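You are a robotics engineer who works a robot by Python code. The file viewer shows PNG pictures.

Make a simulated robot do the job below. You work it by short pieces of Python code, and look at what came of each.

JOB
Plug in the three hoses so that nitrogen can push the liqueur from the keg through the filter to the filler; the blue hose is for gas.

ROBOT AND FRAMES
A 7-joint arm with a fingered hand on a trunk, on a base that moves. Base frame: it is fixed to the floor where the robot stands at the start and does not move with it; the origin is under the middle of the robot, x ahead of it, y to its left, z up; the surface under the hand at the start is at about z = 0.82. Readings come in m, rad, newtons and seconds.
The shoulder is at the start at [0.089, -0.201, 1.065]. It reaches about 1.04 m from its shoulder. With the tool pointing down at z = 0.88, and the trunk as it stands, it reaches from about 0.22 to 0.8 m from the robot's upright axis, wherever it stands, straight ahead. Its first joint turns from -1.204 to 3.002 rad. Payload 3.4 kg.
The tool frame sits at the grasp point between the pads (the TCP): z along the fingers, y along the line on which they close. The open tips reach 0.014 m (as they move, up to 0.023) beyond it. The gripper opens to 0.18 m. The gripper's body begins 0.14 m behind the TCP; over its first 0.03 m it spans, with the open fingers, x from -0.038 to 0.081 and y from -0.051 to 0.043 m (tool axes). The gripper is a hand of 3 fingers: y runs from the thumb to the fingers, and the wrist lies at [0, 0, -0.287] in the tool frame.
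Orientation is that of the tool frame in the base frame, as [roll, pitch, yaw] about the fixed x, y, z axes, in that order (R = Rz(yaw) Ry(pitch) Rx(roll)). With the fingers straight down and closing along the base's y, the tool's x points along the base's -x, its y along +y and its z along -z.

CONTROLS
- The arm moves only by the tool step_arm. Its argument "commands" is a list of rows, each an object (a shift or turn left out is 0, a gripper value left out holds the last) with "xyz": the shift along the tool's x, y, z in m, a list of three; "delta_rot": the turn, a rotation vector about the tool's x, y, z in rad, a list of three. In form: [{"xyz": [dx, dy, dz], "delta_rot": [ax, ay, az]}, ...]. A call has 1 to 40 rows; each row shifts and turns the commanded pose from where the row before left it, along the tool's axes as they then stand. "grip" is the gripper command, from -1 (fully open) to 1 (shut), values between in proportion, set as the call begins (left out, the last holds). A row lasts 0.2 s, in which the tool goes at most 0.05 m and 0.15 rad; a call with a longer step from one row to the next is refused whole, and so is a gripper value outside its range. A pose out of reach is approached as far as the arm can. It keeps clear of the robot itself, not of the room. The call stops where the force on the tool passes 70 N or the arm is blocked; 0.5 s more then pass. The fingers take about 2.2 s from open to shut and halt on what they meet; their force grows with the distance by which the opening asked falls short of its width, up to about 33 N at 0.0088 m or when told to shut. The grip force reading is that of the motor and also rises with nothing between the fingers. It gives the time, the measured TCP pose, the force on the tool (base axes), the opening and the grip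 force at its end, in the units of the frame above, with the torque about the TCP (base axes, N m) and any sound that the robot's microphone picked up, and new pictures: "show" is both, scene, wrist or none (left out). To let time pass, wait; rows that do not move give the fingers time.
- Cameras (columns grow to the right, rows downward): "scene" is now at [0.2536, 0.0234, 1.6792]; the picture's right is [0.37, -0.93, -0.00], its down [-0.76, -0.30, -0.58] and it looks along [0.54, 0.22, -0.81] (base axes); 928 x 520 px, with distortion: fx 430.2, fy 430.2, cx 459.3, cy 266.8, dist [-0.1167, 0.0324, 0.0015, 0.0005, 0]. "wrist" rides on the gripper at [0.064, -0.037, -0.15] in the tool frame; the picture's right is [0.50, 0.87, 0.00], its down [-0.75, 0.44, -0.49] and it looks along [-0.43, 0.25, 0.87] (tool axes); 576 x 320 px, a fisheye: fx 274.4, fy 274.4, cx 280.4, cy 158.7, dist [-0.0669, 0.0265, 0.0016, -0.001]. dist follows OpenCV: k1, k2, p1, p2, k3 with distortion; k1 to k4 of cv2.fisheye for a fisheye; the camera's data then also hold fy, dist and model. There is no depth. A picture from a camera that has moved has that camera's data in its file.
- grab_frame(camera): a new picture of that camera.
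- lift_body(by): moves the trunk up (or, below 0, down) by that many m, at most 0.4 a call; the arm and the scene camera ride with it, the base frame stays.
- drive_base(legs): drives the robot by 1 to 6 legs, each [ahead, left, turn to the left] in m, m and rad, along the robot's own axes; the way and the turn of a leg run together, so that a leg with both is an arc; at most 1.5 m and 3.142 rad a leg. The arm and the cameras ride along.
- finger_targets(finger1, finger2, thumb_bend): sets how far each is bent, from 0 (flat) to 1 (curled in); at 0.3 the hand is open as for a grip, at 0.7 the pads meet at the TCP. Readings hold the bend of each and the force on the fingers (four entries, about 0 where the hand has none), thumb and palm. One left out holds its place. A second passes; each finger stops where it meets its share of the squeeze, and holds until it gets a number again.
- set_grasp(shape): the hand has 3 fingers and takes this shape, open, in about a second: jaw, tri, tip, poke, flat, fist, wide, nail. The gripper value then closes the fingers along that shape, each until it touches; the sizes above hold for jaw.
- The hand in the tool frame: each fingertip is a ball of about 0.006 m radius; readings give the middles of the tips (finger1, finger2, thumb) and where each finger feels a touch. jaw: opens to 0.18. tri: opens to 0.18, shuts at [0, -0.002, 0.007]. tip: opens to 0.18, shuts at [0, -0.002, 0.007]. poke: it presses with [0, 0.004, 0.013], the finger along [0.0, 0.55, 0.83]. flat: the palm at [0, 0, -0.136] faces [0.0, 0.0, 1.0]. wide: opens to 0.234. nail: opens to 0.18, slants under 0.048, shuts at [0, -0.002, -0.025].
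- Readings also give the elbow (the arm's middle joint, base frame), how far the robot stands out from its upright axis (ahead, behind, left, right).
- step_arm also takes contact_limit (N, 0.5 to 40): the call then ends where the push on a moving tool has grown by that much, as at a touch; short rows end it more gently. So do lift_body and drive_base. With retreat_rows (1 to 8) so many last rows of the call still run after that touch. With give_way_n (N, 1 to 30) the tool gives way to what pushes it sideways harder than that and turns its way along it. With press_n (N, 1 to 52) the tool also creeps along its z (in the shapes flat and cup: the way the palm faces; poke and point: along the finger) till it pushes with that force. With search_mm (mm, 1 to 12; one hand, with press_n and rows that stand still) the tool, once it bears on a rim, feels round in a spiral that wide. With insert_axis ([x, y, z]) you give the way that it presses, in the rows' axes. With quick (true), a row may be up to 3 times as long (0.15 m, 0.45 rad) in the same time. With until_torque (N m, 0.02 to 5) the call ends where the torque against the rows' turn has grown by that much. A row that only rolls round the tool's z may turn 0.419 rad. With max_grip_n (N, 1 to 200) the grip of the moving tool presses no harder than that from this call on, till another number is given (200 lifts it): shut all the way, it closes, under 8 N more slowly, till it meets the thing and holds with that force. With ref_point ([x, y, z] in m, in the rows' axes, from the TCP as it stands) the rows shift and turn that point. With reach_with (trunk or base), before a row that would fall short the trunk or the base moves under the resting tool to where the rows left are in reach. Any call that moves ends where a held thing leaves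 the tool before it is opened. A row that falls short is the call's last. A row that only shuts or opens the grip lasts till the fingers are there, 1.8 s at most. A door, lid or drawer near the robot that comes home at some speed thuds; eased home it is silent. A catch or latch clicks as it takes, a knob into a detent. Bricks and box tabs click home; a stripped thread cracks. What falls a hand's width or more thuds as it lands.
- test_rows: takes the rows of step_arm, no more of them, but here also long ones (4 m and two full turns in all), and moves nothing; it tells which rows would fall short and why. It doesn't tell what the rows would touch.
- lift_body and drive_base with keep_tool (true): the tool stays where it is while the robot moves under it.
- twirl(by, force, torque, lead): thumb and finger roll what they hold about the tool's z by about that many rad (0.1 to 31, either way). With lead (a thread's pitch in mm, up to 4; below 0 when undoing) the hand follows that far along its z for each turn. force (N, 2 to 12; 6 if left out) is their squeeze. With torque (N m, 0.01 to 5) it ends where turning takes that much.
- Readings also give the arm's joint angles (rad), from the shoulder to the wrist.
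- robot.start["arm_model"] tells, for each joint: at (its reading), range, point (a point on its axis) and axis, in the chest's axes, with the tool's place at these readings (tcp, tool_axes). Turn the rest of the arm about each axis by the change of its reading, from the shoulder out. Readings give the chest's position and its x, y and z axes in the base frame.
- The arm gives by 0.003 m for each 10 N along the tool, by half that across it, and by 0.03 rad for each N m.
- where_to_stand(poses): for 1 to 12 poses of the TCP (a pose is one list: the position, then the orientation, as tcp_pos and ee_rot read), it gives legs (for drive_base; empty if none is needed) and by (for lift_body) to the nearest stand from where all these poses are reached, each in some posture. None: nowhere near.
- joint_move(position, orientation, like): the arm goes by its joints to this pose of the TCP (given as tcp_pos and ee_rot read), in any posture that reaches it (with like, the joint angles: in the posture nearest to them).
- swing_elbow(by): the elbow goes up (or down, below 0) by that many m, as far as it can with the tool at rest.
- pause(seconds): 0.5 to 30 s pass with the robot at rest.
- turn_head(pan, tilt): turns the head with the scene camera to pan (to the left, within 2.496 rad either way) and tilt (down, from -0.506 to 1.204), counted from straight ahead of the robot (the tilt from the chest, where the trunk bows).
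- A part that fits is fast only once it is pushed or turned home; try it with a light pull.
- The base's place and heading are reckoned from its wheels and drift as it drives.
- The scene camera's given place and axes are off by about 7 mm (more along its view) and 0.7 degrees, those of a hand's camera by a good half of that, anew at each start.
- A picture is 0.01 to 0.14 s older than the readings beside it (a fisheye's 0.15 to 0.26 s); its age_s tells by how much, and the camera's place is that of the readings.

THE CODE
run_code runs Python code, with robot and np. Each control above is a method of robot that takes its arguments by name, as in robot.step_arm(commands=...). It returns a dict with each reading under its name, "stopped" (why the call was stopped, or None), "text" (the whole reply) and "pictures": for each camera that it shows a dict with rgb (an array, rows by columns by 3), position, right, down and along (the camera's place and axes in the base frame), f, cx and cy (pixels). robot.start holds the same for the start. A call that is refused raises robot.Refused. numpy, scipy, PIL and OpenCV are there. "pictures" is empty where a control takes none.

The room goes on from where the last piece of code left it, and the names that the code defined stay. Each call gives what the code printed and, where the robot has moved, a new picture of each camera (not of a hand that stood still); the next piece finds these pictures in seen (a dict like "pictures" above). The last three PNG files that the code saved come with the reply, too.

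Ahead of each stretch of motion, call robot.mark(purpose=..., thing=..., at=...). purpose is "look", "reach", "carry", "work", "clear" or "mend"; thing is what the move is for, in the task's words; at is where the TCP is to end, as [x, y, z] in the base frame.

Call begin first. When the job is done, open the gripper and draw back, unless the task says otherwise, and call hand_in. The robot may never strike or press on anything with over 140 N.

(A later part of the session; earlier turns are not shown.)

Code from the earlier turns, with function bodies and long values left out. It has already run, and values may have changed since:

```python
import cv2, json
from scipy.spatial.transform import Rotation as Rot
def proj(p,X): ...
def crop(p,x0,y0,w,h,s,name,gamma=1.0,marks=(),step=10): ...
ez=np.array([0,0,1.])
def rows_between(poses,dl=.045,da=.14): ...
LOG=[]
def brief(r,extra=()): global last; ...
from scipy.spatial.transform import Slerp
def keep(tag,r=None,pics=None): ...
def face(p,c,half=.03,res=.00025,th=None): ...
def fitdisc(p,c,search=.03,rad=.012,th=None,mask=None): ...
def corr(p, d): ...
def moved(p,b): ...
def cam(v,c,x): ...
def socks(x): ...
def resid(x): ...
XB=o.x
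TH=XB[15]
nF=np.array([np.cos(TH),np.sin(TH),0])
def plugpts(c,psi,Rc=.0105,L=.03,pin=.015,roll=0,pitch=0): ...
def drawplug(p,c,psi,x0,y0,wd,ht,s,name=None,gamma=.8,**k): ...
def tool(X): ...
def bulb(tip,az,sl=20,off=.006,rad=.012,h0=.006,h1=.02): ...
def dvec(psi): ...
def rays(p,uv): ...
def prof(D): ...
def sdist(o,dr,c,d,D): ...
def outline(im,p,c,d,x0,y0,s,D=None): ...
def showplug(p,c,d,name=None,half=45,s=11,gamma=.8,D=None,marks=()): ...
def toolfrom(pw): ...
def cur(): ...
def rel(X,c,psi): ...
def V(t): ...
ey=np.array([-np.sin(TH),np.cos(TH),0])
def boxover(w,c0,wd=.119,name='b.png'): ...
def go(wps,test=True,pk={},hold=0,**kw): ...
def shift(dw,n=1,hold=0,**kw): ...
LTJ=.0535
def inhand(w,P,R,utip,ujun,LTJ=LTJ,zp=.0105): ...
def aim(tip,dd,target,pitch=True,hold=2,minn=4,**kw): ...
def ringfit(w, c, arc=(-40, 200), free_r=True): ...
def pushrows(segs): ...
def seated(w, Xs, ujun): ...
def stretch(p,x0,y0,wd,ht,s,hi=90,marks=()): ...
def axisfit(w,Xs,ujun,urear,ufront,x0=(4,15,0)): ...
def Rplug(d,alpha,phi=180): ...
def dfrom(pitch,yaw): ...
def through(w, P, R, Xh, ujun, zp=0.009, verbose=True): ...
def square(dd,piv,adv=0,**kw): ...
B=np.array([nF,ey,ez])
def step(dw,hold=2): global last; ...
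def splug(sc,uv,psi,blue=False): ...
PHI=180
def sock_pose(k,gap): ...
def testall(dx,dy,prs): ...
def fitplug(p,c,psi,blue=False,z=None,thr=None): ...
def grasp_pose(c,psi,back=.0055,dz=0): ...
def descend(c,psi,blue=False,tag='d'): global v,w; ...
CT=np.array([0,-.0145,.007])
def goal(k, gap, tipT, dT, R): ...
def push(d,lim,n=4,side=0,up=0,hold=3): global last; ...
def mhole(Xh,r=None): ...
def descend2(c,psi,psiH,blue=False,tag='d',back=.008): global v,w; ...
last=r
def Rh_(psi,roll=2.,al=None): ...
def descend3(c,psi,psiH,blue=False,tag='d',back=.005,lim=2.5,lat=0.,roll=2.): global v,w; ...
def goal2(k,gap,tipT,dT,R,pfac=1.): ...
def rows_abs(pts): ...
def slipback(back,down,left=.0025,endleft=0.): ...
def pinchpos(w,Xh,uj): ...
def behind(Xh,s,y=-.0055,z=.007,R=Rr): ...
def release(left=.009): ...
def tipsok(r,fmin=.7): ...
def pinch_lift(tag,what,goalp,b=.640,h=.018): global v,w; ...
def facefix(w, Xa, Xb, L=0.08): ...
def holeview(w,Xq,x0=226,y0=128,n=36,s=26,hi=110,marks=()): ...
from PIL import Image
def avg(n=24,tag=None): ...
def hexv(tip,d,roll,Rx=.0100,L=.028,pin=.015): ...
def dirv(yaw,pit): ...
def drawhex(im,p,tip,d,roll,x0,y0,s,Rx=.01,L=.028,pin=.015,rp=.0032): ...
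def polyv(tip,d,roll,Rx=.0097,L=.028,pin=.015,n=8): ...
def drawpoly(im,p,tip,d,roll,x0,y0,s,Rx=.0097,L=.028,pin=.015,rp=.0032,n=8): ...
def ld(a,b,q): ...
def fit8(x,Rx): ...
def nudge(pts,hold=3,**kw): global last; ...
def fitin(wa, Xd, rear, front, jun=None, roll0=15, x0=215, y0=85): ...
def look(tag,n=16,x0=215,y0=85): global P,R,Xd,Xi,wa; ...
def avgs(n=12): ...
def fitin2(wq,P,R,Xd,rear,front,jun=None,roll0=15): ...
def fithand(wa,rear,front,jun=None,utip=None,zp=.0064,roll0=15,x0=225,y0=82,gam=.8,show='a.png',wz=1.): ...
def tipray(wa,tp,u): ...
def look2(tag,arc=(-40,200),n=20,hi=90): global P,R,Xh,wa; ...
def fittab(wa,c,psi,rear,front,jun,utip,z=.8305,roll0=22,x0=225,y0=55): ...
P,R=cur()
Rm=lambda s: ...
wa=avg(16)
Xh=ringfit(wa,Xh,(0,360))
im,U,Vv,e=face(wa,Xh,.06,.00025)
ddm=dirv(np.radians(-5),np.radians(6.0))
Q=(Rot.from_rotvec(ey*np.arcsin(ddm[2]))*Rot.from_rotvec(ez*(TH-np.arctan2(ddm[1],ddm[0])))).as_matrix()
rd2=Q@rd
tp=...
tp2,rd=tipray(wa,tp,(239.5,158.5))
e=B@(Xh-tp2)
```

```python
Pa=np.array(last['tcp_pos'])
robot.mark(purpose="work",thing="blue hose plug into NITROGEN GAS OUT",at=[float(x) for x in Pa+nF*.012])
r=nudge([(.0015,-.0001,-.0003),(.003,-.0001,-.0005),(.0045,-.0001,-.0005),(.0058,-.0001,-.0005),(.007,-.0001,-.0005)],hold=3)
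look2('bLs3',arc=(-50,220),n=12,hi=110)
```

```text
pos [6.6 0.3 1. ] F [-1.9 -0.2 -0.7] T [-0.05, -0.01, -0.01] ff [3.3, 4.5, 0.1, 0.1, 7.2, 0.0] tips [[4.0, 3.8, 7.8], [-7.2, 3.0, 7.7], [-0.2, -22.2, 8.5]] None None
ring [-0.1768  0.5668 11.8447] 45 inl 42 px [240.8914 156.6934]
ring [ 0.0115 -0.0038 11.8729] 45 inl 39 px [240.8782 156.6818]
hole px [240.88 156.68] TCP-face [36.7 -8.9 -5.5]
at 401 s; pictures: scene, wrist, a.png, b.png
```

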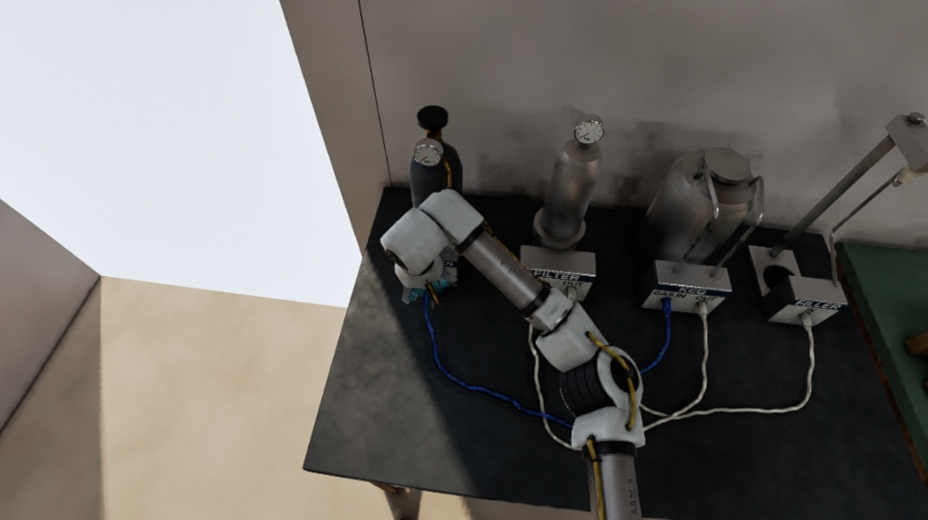

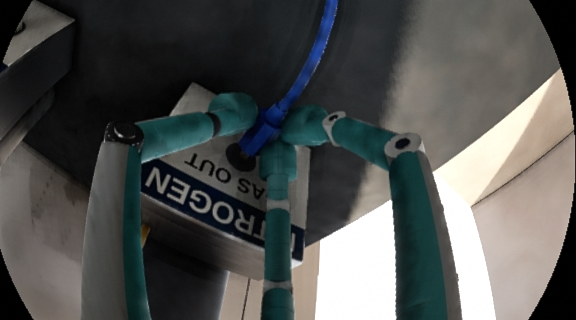

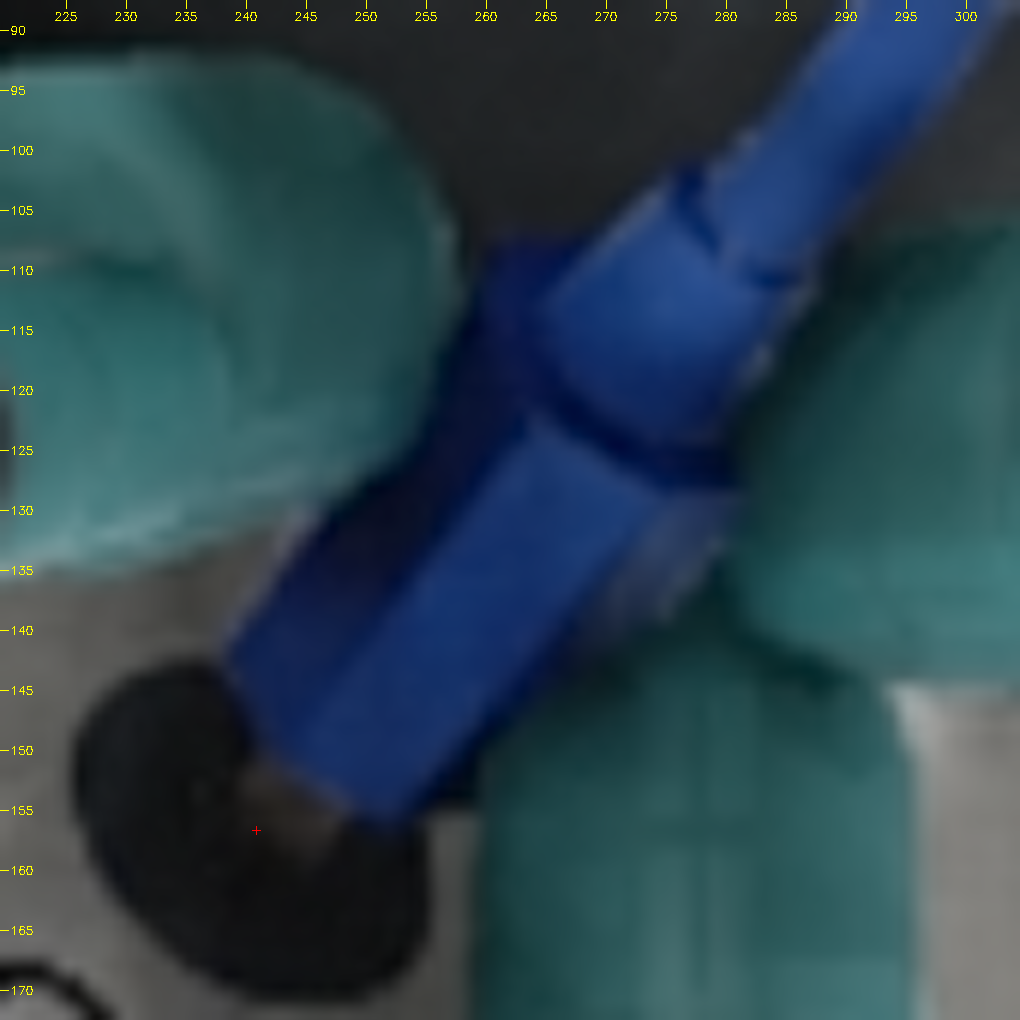

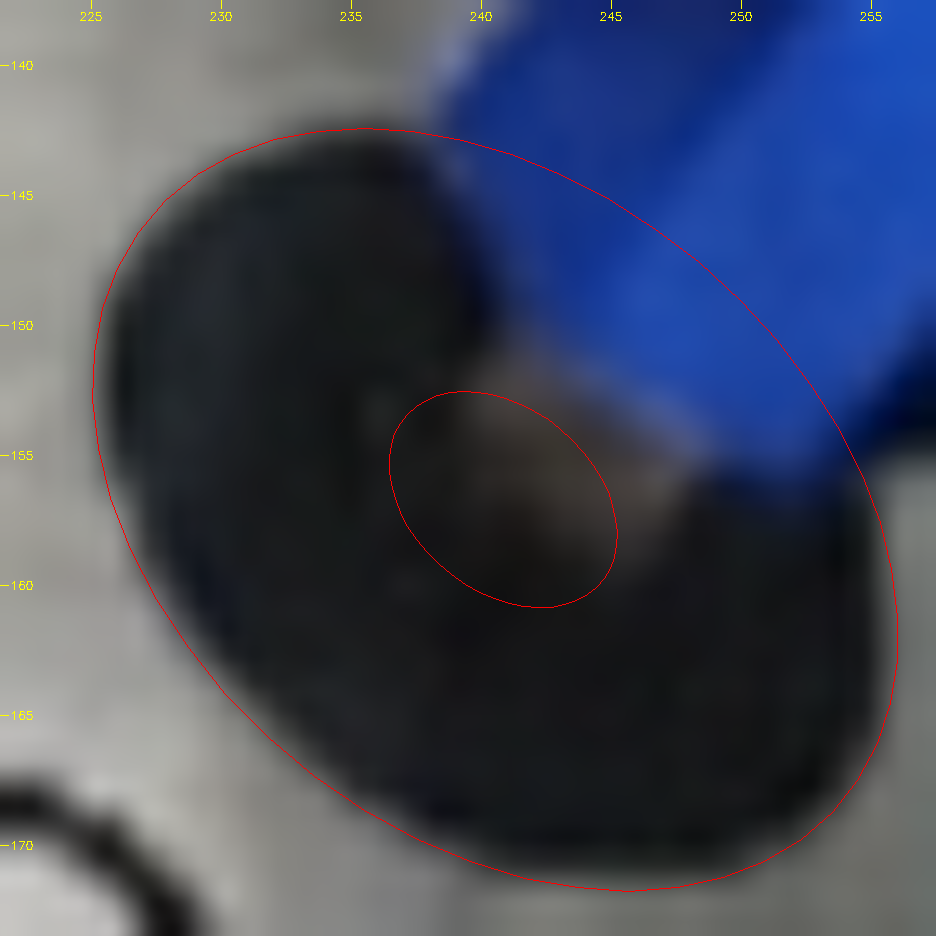

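```python
r=nudge([(.0006,-.0003,-.0002),(.0013,-.0007,-.0002)],hold=2)
r=robot.finger_targets(thumb_bend=.662);brief(r)
r=nudge([(.0003,-.0007,0),(.0008,-.0013,0),(.0016,-.0015,0),(.0026,-.0015,0)],hold=3,contact_limit=6);mhole(Xh);print(r.get('touch'))
look2('bLs4',arc=(-50,220),n=12,hi=110)
```

```text
pos [ 9.6 -0.   0.5] F [-2.  -0.2 -0.2] T [-0.02, 0.0, -0.03] ff [3.7, 3.5, 0.1, 0.0, 6.4, 0.1] tips [[7.5, 4.1, 7.4], [-3.3, 6.2, 7.2], [-0.6, -19.7, 7.3]] None None
{'stopped': None, 't': 403.5, 'tcp_pos': [0.7687, 0.6264, 0.8799], 'ee_rot': [3.1, 0.297, -3.053], 'force': [-1.0, -0.2, 0.6], 'torque': [-0.03, 0.03, 0.02], 'finger_gap': 0.0106, 'gripper_force': 8.7, 'bend': [0.69, 0.69, 0.65], 'finger forces': [4.3, 4.4, 0.1, 0.0, 8.2, 0.0], 'fingertips': [[0.0075, 0.0064, 0.0082], [-0.0053, 0.0068, 0.0071], [-0.0001, -0.019, 0.0074]], 'joint angles': [1.691, 0.005, -1.073, 1.148, -2.119, 1.756, 2.461]}
  + mean force [-1.98, -0.01, -0.28]
  + touch [[0.0058, 0.0022, 0.0081], [-0.0042, 0.0031, 0.0066], [-0.0002, -0.0146, 0.0078]]
pos [11.1 -2.5 -1. ] F [-2.4  0.  -0.9] T [0.01, 0.05, 0.01] ff [7.5, 8.8, 0.0, 0.0, 15.4, 0.0] tips [[7.8, 5.9, 8.9], [-3.5, 6.7, 6.9], [-0.3, -16.5, 7.4]] None None
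M about hole [0.005 0.007 0.025]
[[0.0066, 0.0011, 0.0081], [-0.0031, 0.0044, 0.0069], [0.0003, -0.0141, 0.0073]]
ring [-0.3565  0.0748 12.0146] 36 inl 26 px [245.1022 156.2119]
ring [-0.0077  0.0569 12.0047] 41 inl 30 px [245.0951 156.2758]
hole px [245.1  156.28] TCP-face [33.8 -6.9 -5. ]
at 405 s; pictures: scene, wrist, a.png, b.png
```

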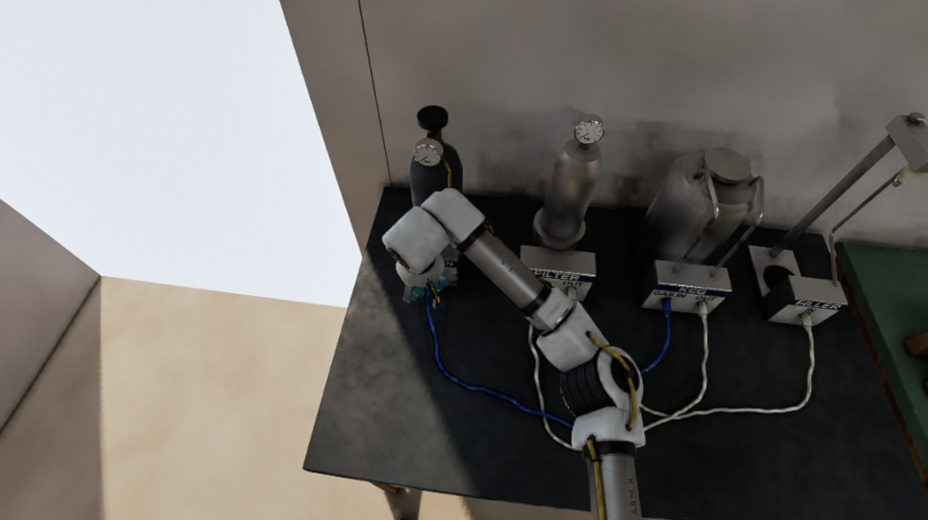

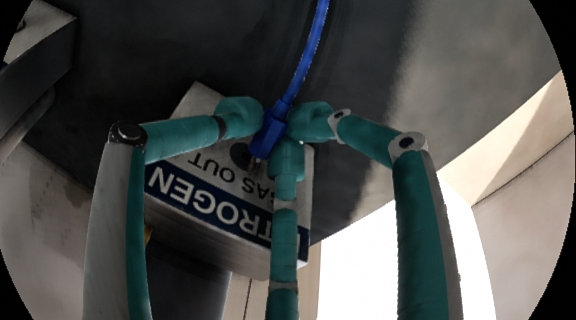

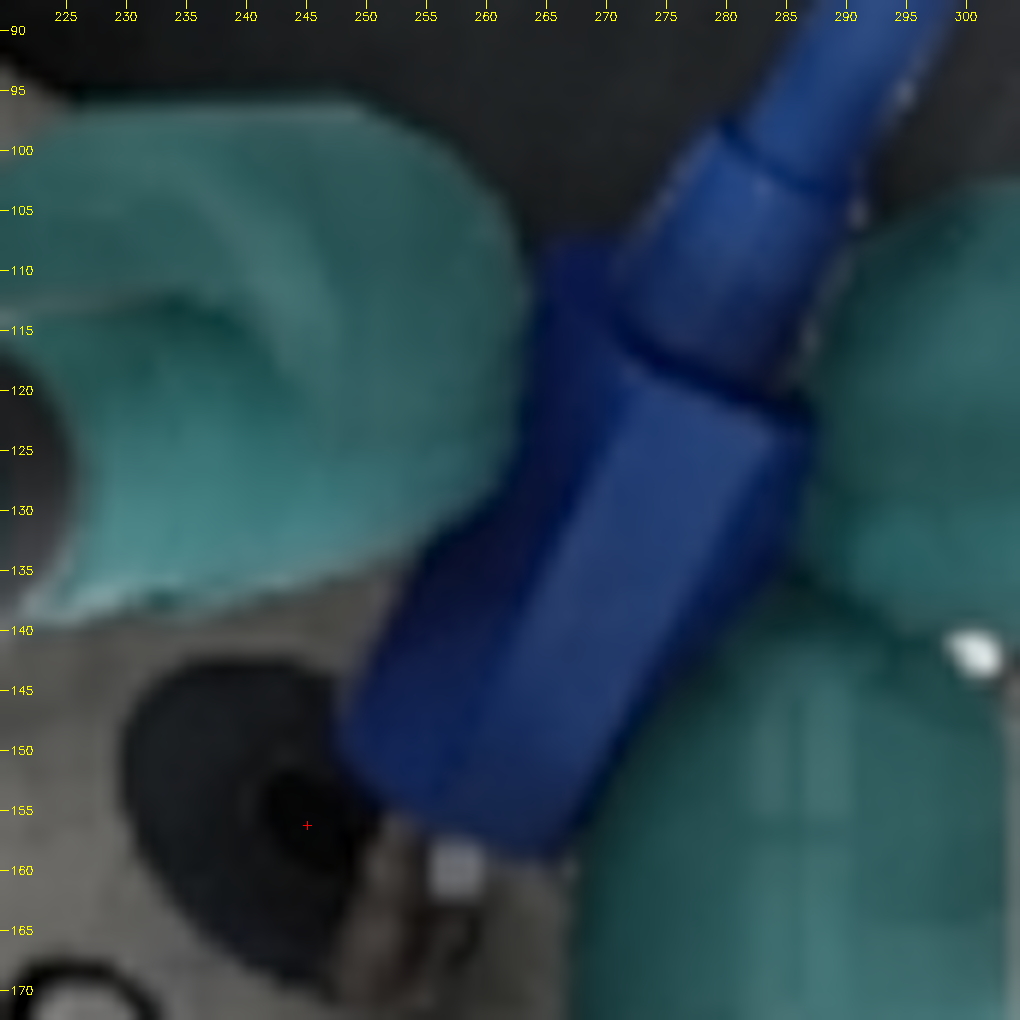

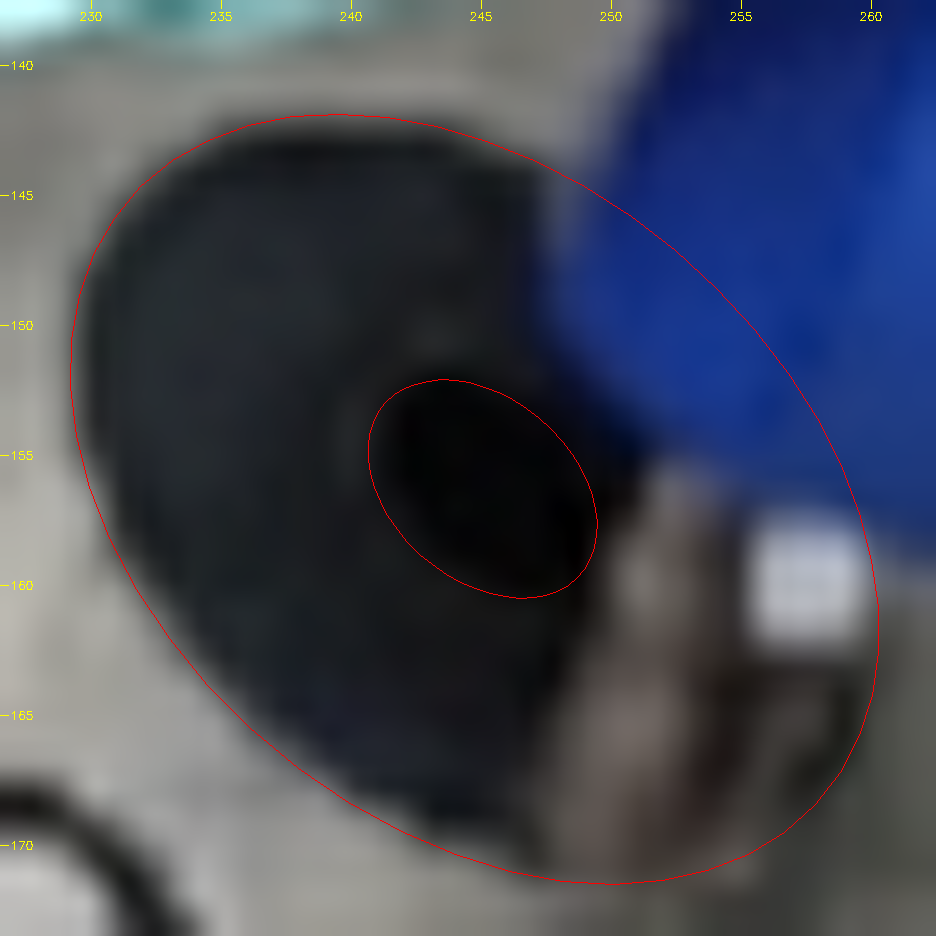

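```python
Image.fromarray(crop(wa,225,95,85,85,12,None,.55,step=5)).save('b.png')
tp,dd,x=fithand(wa,{0:(284,122),7:(272,117.3)},{0:(265,159.3),7:(255,156.5),6:(247.5,149.5)},(285.5,99.5),utip=(251.5,168),zp=.0056,roll0=20,x0=228,y0=95,gam=.6,wz=2)
print('tip-hole',B@(tp-Xh)*1e3)
```

```text
tip-pinch,y,z,yaw rel,pitch,roll [32.7 -6.3  5.7  5.5 13.9 25.4] cost 1.46 yaw abs 10.7 tip px [252.1 168.2]
tip-hole [-0.4578  6.8509  7.1875]
at 405 s; pictures: b.png, a.png
```

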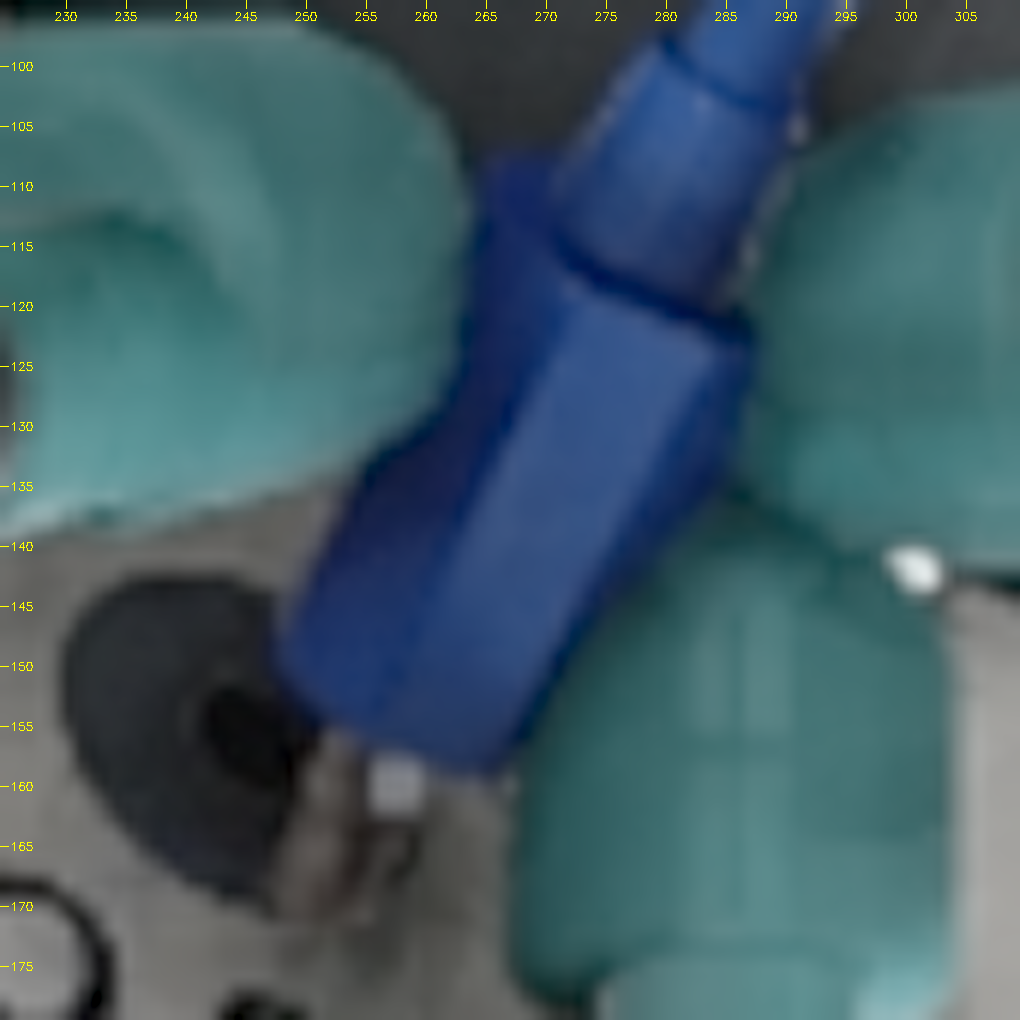

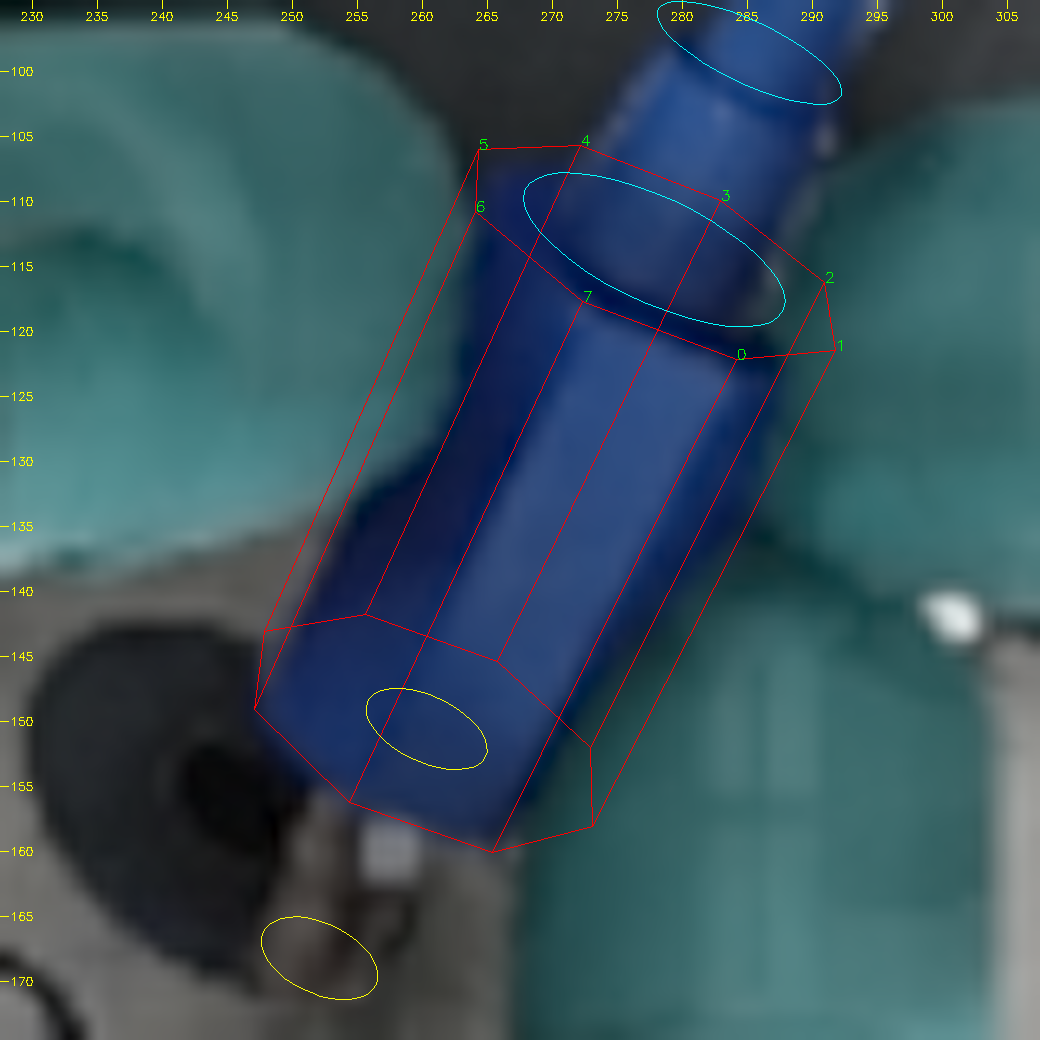

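```python
P,R=cur();AL=26
Rh=Rh_(np.degrees(TH)+2,2)
pd=np.array([.728,P[1],.836])
robot.mark(purpose="mend",thing="blue hose plug",at=[float(x) for x in pd])
sl=Slerp([0,1],Rot.from_matrix([R,Rh]))
r=go([(P-nF*.012,R),(pd+[.004,0,.026],sl(.8).as_matrix()),(pd+[0,0,.010],Rh)],pk=dict(dl=.014,da=.06,ramp=1.5))
if not r['stopped']:
    r=go([(pd+[0,0,-.006],Rh)],pk=dict(dl=.004,ramp=0),contact_limit=2.2)
    r=robot.finger_targets(finger1=.7,finger2=.7,thumb_bend=.572);brief(r)
    r=robot.pause(seconds=.5);brief(r)
keep('bLd3');wa=avg(12);Image.fromarray(crop(wa,215,85,85,85,12,None,.55,step=5)).save('a.png')
```

```text
{'stopped': None, 't': 406.8, 'tcp_pos': [0.7282, 0.6234, 0.8455], 'ee_rot': [3.105, 0.456, -3.097], 'force': [0.3, 0.0, 0.4], 'torque': [-0.02, 0.02, -0.03], 'finger_gap': 0.0097, 'gripper_force': 15.7, 'bend': [0.68, 0.69, 0.65], 'finger forces': [7.8, 8.2, 0.0, 0.1, 15.6, 0.1], 'fingertips': [[0.0074, 0.0063, 0.0081], [-0.0048, 0.0074, 0.0068], [-0.0003, -0.0165, 0.0074]], 'joint angles': [1.613, 0.082, -1.157, 1.482, -2.239, 1.745, 2.717]}
  + touch [[0.0063, 0.002, 0.0083], [-0.0049, 0.003, 0.0069], [-0.0001, -0.0142, 0.0065]]
  + joints allow a turn about the tool's z of [0.524, -5.76]
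rows 7 err mm [ 0.2    -1.5934 -0.5   ] deg [-0.1089 -0.1489 -0.0116]
{'stopped': "stopped in row 4: the force on the tool changed by as much as was asked; the commanded pose now lies on the row's line, as far along as the tool got", 't': 408.1, 'tcp_pos': [0.7264, 0.6239, 0.8381], 'ee_rot': [3.105, 0.454, -3.099], 'force': [0.1, 0.3, 0.1], 'torque': [-0.05, 0.03, 0.01], 'finger_gap': 0.0086, 'gripper_force': 6.6, 'bend': [0.7, 0.69, 0.66], 'finger forces': [2.8, 3.9, 0.0, 0.0, 5.9, 0.1], 'fingertips': [[0.0055, 0.0033, 0.0071], [-0.0067, 0.0027, 0.0084], [0.0002, -0.0204, 0.0104]], 'joint angles': [1.602, 0.084, -1.162, 1.487, -2.246, 1.74, 2.723]}
  + touch [[0.0043, 0.0002, 0.0075], [-0.0065, -0.0001, 0.0116], [0.0005, -0.018, 0.0099]]
  + joints allow a turn about the tool's z of [0.524, -5.76]
  + stopped in row 4 the force on the tool changed by as much as was asked; the commanded pose now lies on the row's line, as far along as the tool got
rows 4 err mm [-1.6    -1.0934  8.1   ] deg [-0.114  -0.0343 -0.1261]
{'stopped': None, 't': 409.4, 'tcp_pos': [0.7266, 0.6239, 0.8382], 'ee_rot': [3.105, 0.454, -3.099], 'force': [-0.4, 0.2, 0.6], 'torque': [0.01, -0.01, 0.0], 'finger_gap': 0.0249, 'gripper_force': 0.0, 'bend': [0.7, 0.7, 0.57], 'finger forces': [0.1, 0.1, 0.1, 0.0, 0.1, 0.0], 'fingertips': [[0.0059, 0.0024, 0.0077], [-0.0066, 0.003, 0.0073], [-0.0006, -0.0357, 0.008]], 'joint angles': [1.602, 0.084, -1.162, 1.489, -2.246, 1.74, 2.723]}
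  + mean force [0.04, 0.05, -0.03]
{'stopped': None, 't': 409.9, 'tcp_pos': [0.7266, 0.6239, 0.8382], 'ee_rot': [3.105, 0.454, -3.099], 'force': [0.0, 0.2, -0.5], 'torque': [-0.01, -0.02, 0.03], 'finger_gap': 0.0243, 'gripper_force': 0.1, 'bend': [0.7, 0.7, 0.57], 'finger forces': [0.0, 0.1, 0.0, 0.0, 0.0, 0.0], 'fingertips': [[0.0059, 0.0024, 0.0077], [-0.0066, 0.003, 0.0073], [-0.0006, -0.0357, 0.008]], 'joint angles': [1.602, 0.084, -1.162, 1.489, -2.246, 1.74, 2.723]}
  + mean force [0.2, -0.28, 0.3]
at 410 s; pictures: scene, wrist, a.png
```

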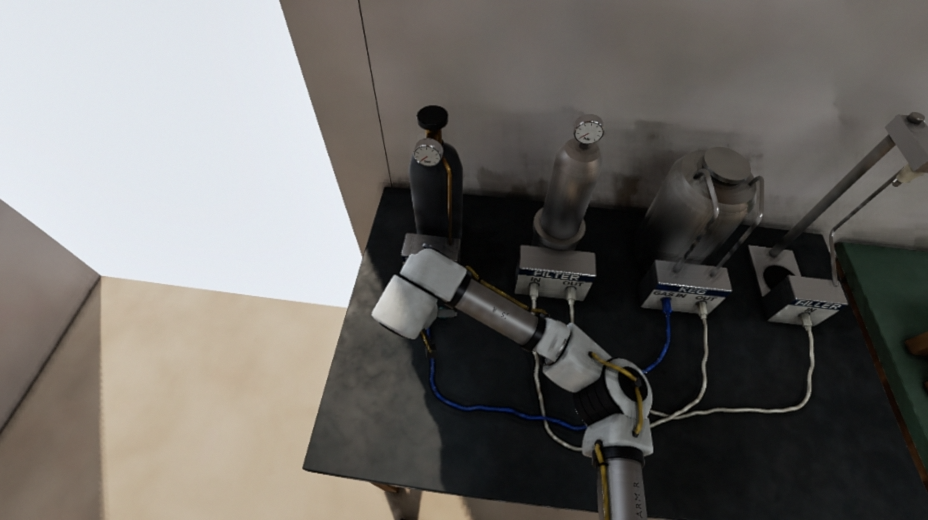

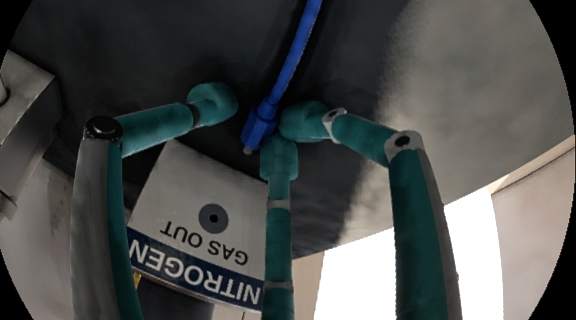

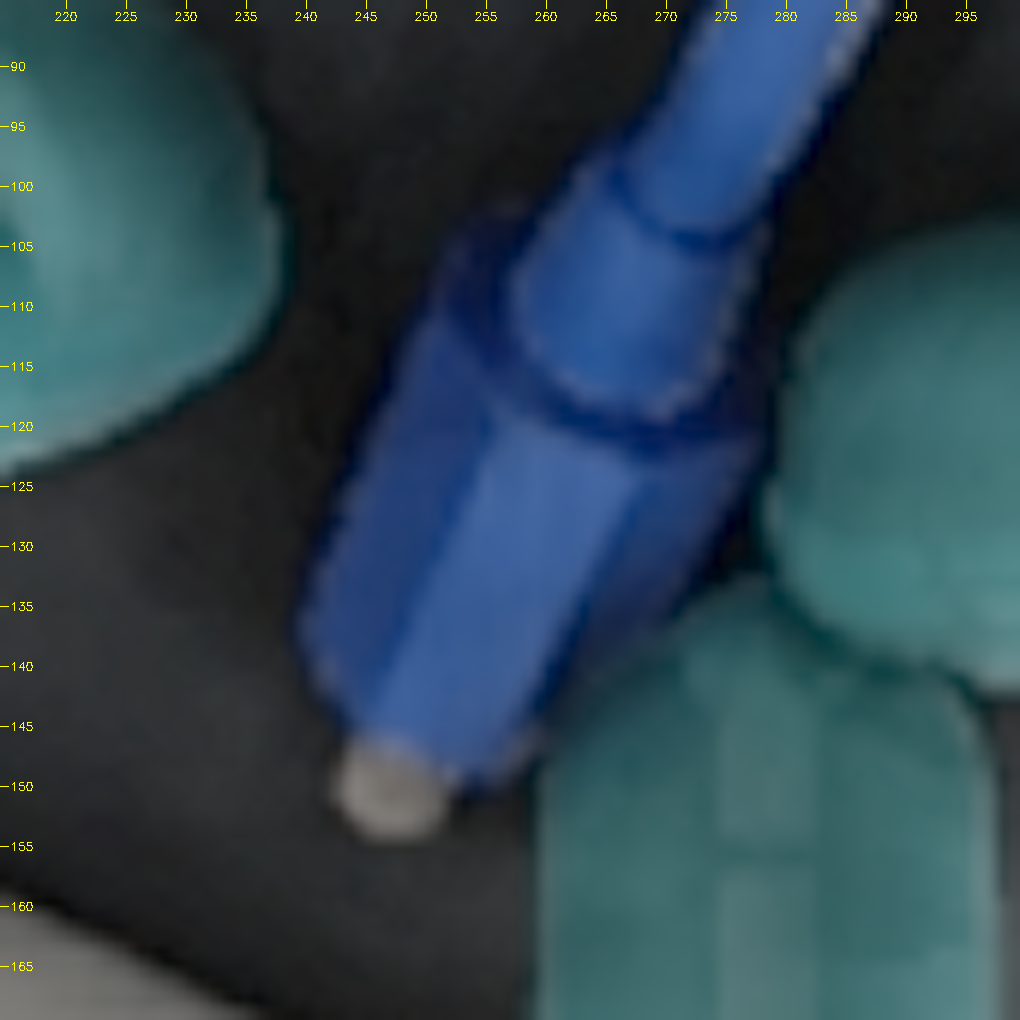

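```python
P,R=cur()
c2,ps2=fittab(wa,P+R@CT,12,{6:(251,110),7:(256.5,119),0:(268,123.3)},{6:(239,137),7:(245,145.7),0:(255,150.3)},(272,99),(247,150.3),z=.8303,x0=218,y0=85)
T=P+np.array(last['fingertips'])@R.T;print(rel(T,c2,ps2),P,last['tcp_pos'])
```

```text
[736.6904 612.3624  10.6303  22.5142] 0.822506321827486
[[ -7.9289  16.3299  -1.7165]
 [  3.0832  15.3776   4.1654]
 [ -6.6754 -22.2792  -0.4073]] [0.728  0.6244 0.838 ] [0.7266, 0.6239, 0.8382]
at 410 s; pictures: a.png
```

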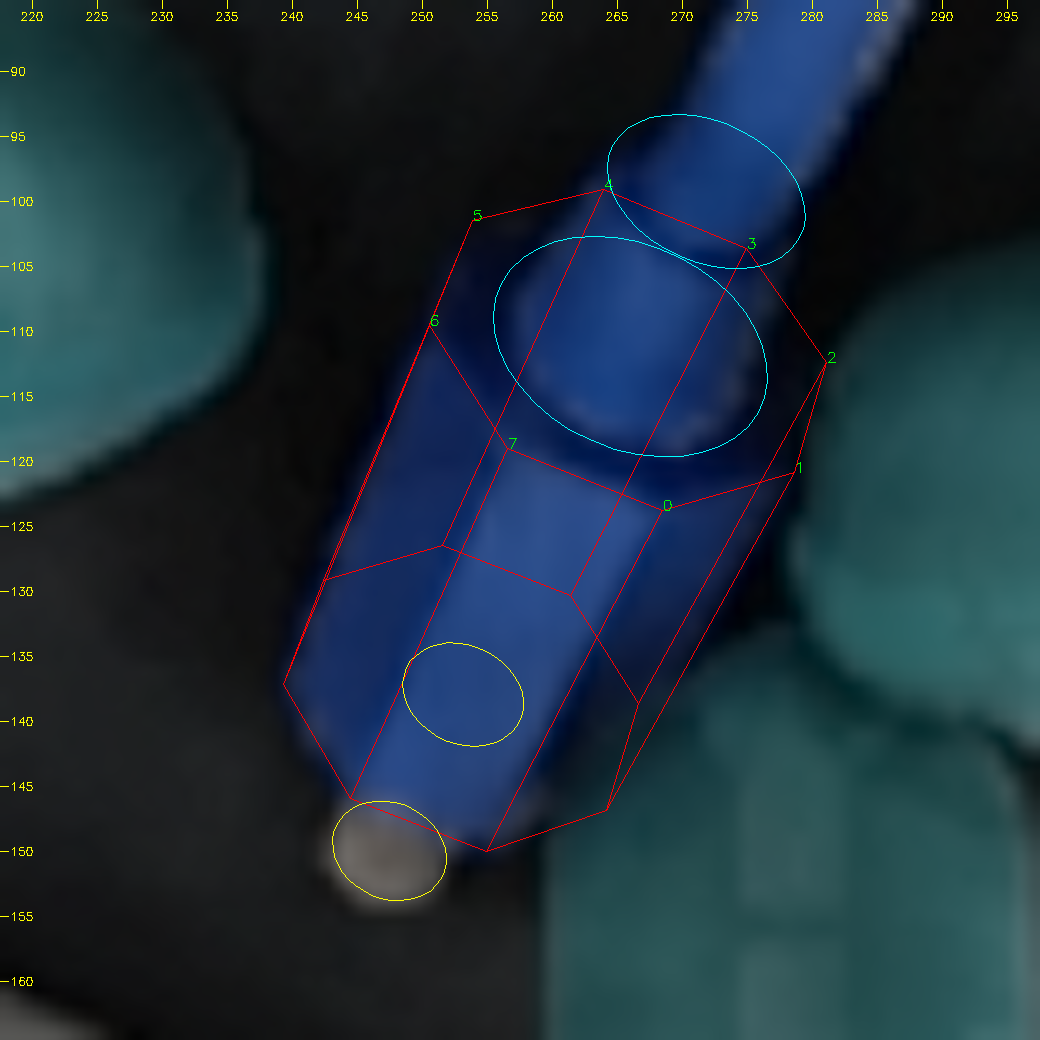

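```python
import inspect
print(c2,ps2,cur(),PHI)
wa=avg(6)
Image.fromarray(cv2.resize(wa['rgb'].astype(np.uint8),None,fx=2,fy=2,interpolation=cv2.INTER_CUBIC)).save('a.png')
s_=robot.grab_frame(camera='scene');print(s_.keys())
Image.fromarray(s_['pictures']['scene']['rgb']).save('b.png')
```

```text
[0.7367 0.6124 0.8303] 10.630253591334329 (array([0.728 , 0.6244, 0.838 ]), array([[-0.8969, -0.0628,  0.4377],
       [-0.0416,  0.9975,  0.0579],
       [-0.4402,  0.0337, -0.8973]])) 180
dict_keys(['stopped', 'text', 'taken', 'pictures'])
at 410 s; pictures: a.png, b.png
```

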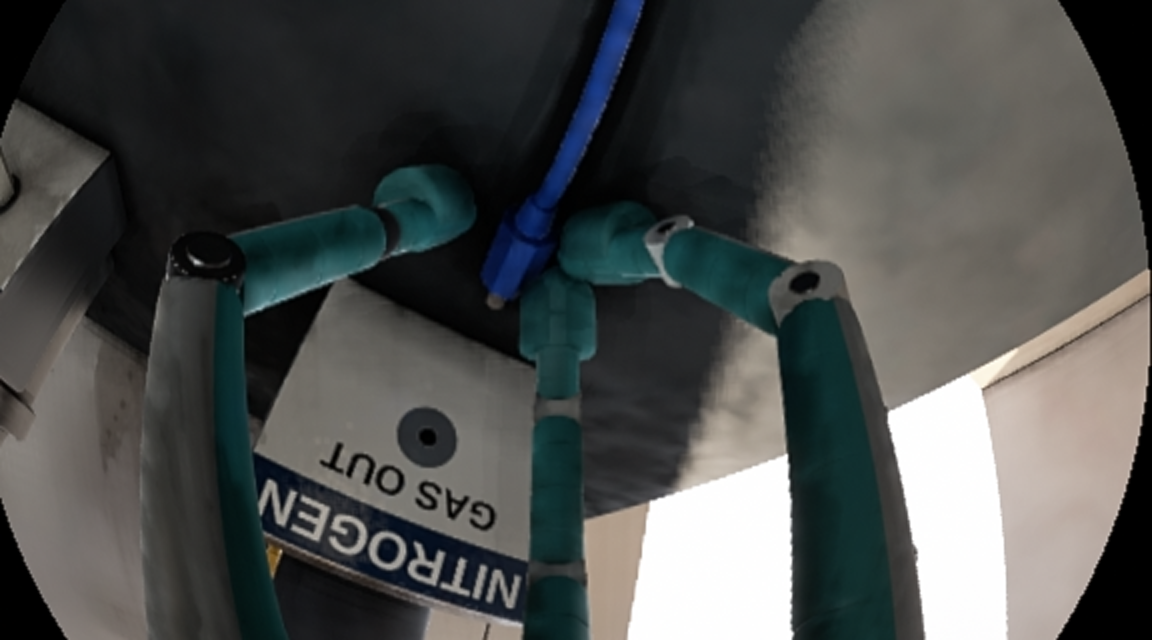

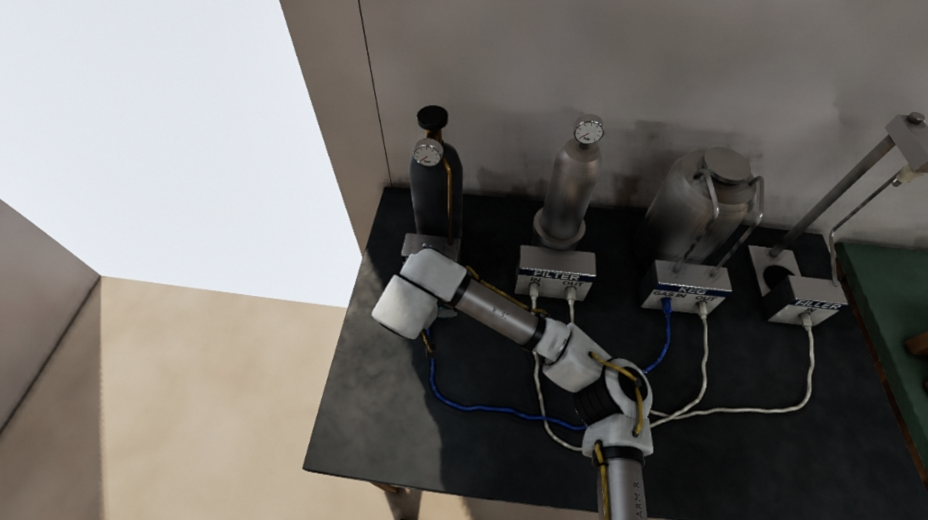

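```python
P,R=cur()
pg=P-.0025*dvec(ps2)
robot.mark(purpose="reach",thing="blue hose plug",at=[float(x) for x in pg+[0,0,-.002]])
r=go([(pg+[0,0,-.0005],R),(pg+[0,0,-.006],R)],contact_limit=2.2,pk=dict(dl=.003,da=.06,ramp=0,blend=.25))
r=robot.pause(seconds=.5);brief(r)
v=keep('d');w=cam(v,'wrist',XB);P,R=cur();T=P+np.array(last['fingertips'])@R.T
zt=(P+R@np.array([.0065,.0005,.0145]))[2];print('nail z',zt)
c3,ps3,_=fitplug(w,c2,ps2,True,z=zt+.0102);print(c3,ps3);print(rel(T,c3,ps3))
showplug(w,c3,dvec(ps3),'a.png',half=55,s=10,marks=list(proj(w,T)))
```

```text
{'stopped': "stopped in row 3: the force on the tool changed by as much as was asked; the commanded pose now lies on the row's line, as far along as the tool got", 't': 411.2, 'tcp_pos': [0.7249, 0.6233, 0.8351], 'ee_rot': [3.105, 0.454, -3.099], 'force': [-0.1, -0.4, -0.2], 'torque': [0.0, 0.03, -0.03], 'finger_gap': 0.0243, 'gripper_force': 0.1, 'bend': [0.7, 0.7, 0.56], 'finger forces': [0.0, 0.0, 0.0, 0.0, 0.0, 0.1], 'fingertips': [[0.0051, 0.0031, 0.0066], [-0.0066, 0.003, 0.0073], [0.0001, -0.0359, 0.0071]], 'joint angles': [1.597, 0.086, -1.166, 1.497, -2.248, 1.742, 2.73]}
  + joints allow a turn about the tool's z of [0.524, -5.934]
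  + stopped in row 3 the force on the tool changed by as much as was asked; the commanded pose now lies on the row's line, as far along as the tool got
rows 3 err mm [-0.6003 -0.5943  3.0911] deg [-0.0522  0.1038 -0.2392]
{'stopped': None, 't': 411.7, 'tcp_pos': [0.7249, 0.6235, 0.8354], 'ee_rot': [3.103, 0.455, -3.099], 'force': [1.4, -0.1, 1.2], 'torque': [-0.02, -0.03, 0.01], 'finger_gap': 0.0238, 'gripper_force': 0.9, 'bend': [0.7, 0.7, 0.57], 'finger forces': [0.9, 0.0, 0.0, 0.1, 0.0, 0.0], 'fingertips': [[0.0059, 0.0037, 0.0068], [-0.0066, 0.003, 0.0073], [0.0005, -0.0363, 0.0086]], 'joint angles': [1.597, 0.086, -1.166, 1.497, -2.248, 1.742, 2.73]}
  + mean force [0.41, -0.06, 0.64]
  + touch [[0.0043, 0.0003, 0.0119], None, None]
nail z 0.8196909654754981
[0.7385 0.6137 0.8299] 10.107242655145424
[[-12.9273  17.6679  -2.9195]
 [ -1.6604  15.4971   2.1138]
 [-11.889  -22.7174  -3.5094]]
at 412 s; pictures: scene, wrist, a.png
```

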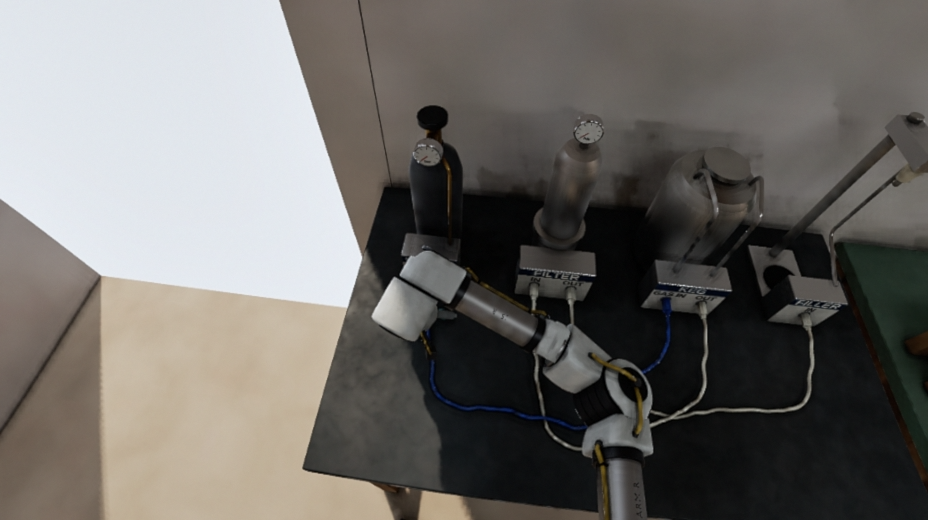

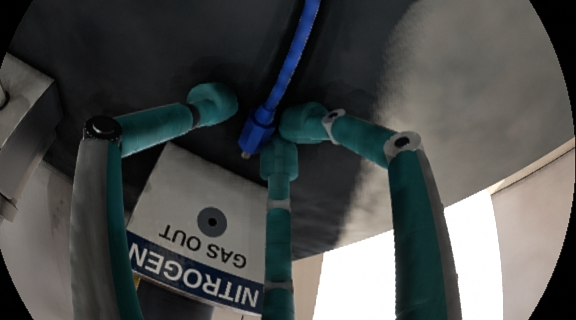

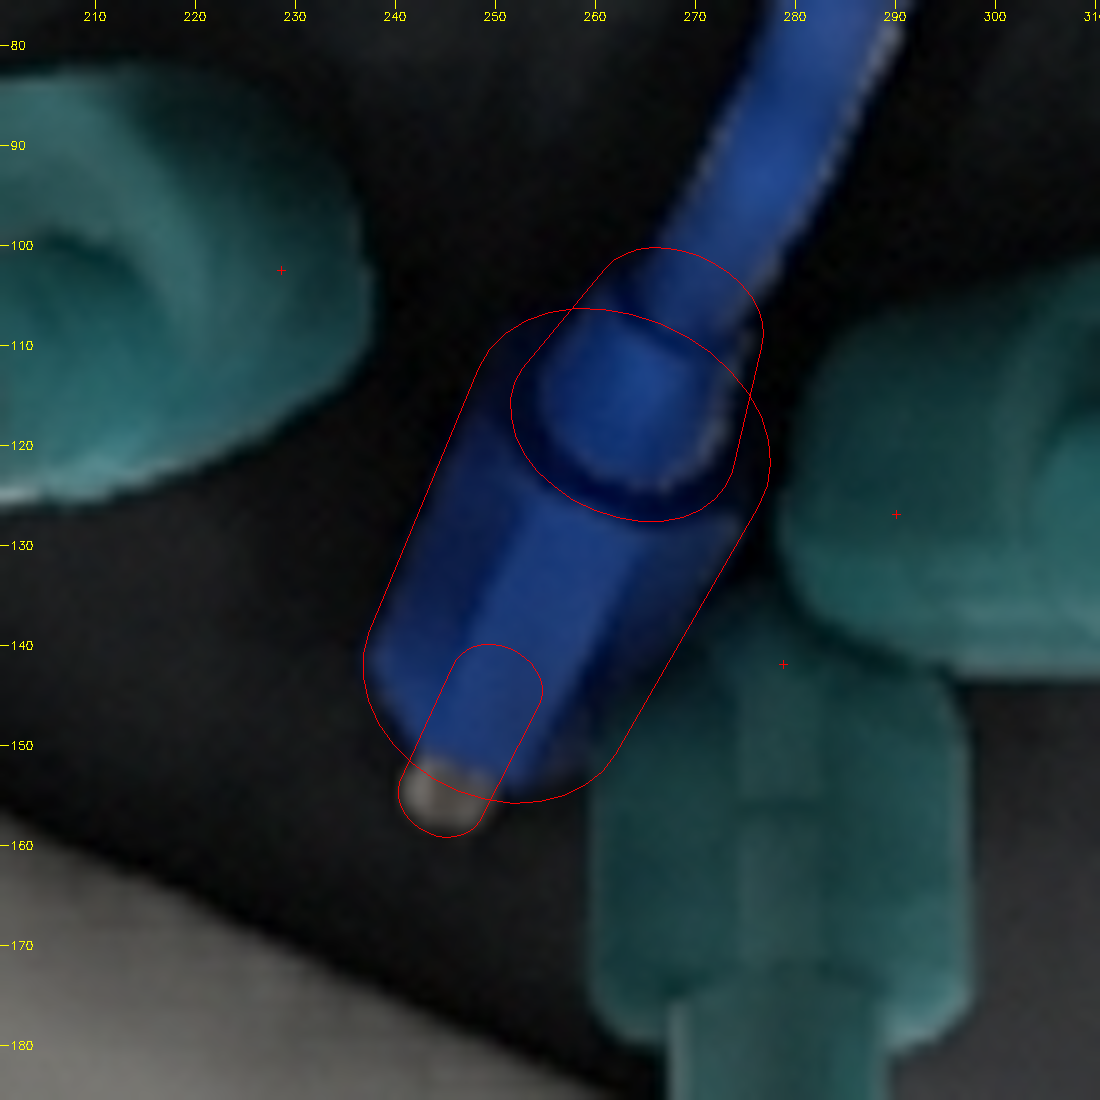

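```python
wa=avg(12)
Image.fromarray(crop(wa,220,88,80,80,13,None,.55,step=5)).save('b.png')
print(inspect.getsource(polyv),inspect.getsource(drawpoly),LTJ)
d=dvec(ps3)
Image.fromarray(drawpoly(crop(wa,220,88,80,80,13,None,.55,step=5),wa,c3+d*.029,d,np.radians(22),220,88,13,Rx=.0095)).save('a.png')
```

```text
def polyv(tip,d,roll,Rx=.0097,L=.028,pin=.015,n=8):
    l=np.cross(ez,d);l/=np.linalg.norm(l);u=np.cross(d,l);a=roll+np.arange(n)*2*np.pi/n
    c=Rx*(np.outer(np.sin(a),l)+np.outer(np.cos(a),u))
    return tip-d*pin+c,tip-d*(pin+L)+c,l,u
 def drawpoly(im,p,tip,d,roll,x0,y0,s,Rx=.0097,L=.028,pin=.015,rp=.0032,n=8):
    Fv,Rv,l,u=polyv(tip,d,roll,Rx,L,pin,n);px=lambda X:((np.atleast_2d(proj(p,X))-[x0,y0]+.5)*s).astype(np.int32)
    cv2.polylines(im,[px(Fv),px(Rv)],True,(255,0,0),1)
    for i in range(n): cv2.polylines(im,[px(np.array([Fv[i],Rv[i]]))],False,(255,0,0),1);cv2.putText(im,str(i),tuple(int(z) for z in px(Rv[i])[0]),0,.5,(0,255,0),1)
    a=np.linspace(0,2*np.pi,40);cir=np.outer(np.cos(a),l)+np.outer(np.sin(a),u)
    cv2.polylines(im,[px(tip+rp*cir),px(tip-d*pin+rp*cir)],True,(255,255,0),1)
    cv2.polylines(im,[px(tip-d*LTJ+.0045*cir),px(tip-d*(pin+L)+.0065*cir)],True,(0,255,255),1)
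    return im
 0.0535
at 412 s; pictures: b.png, a.png
```

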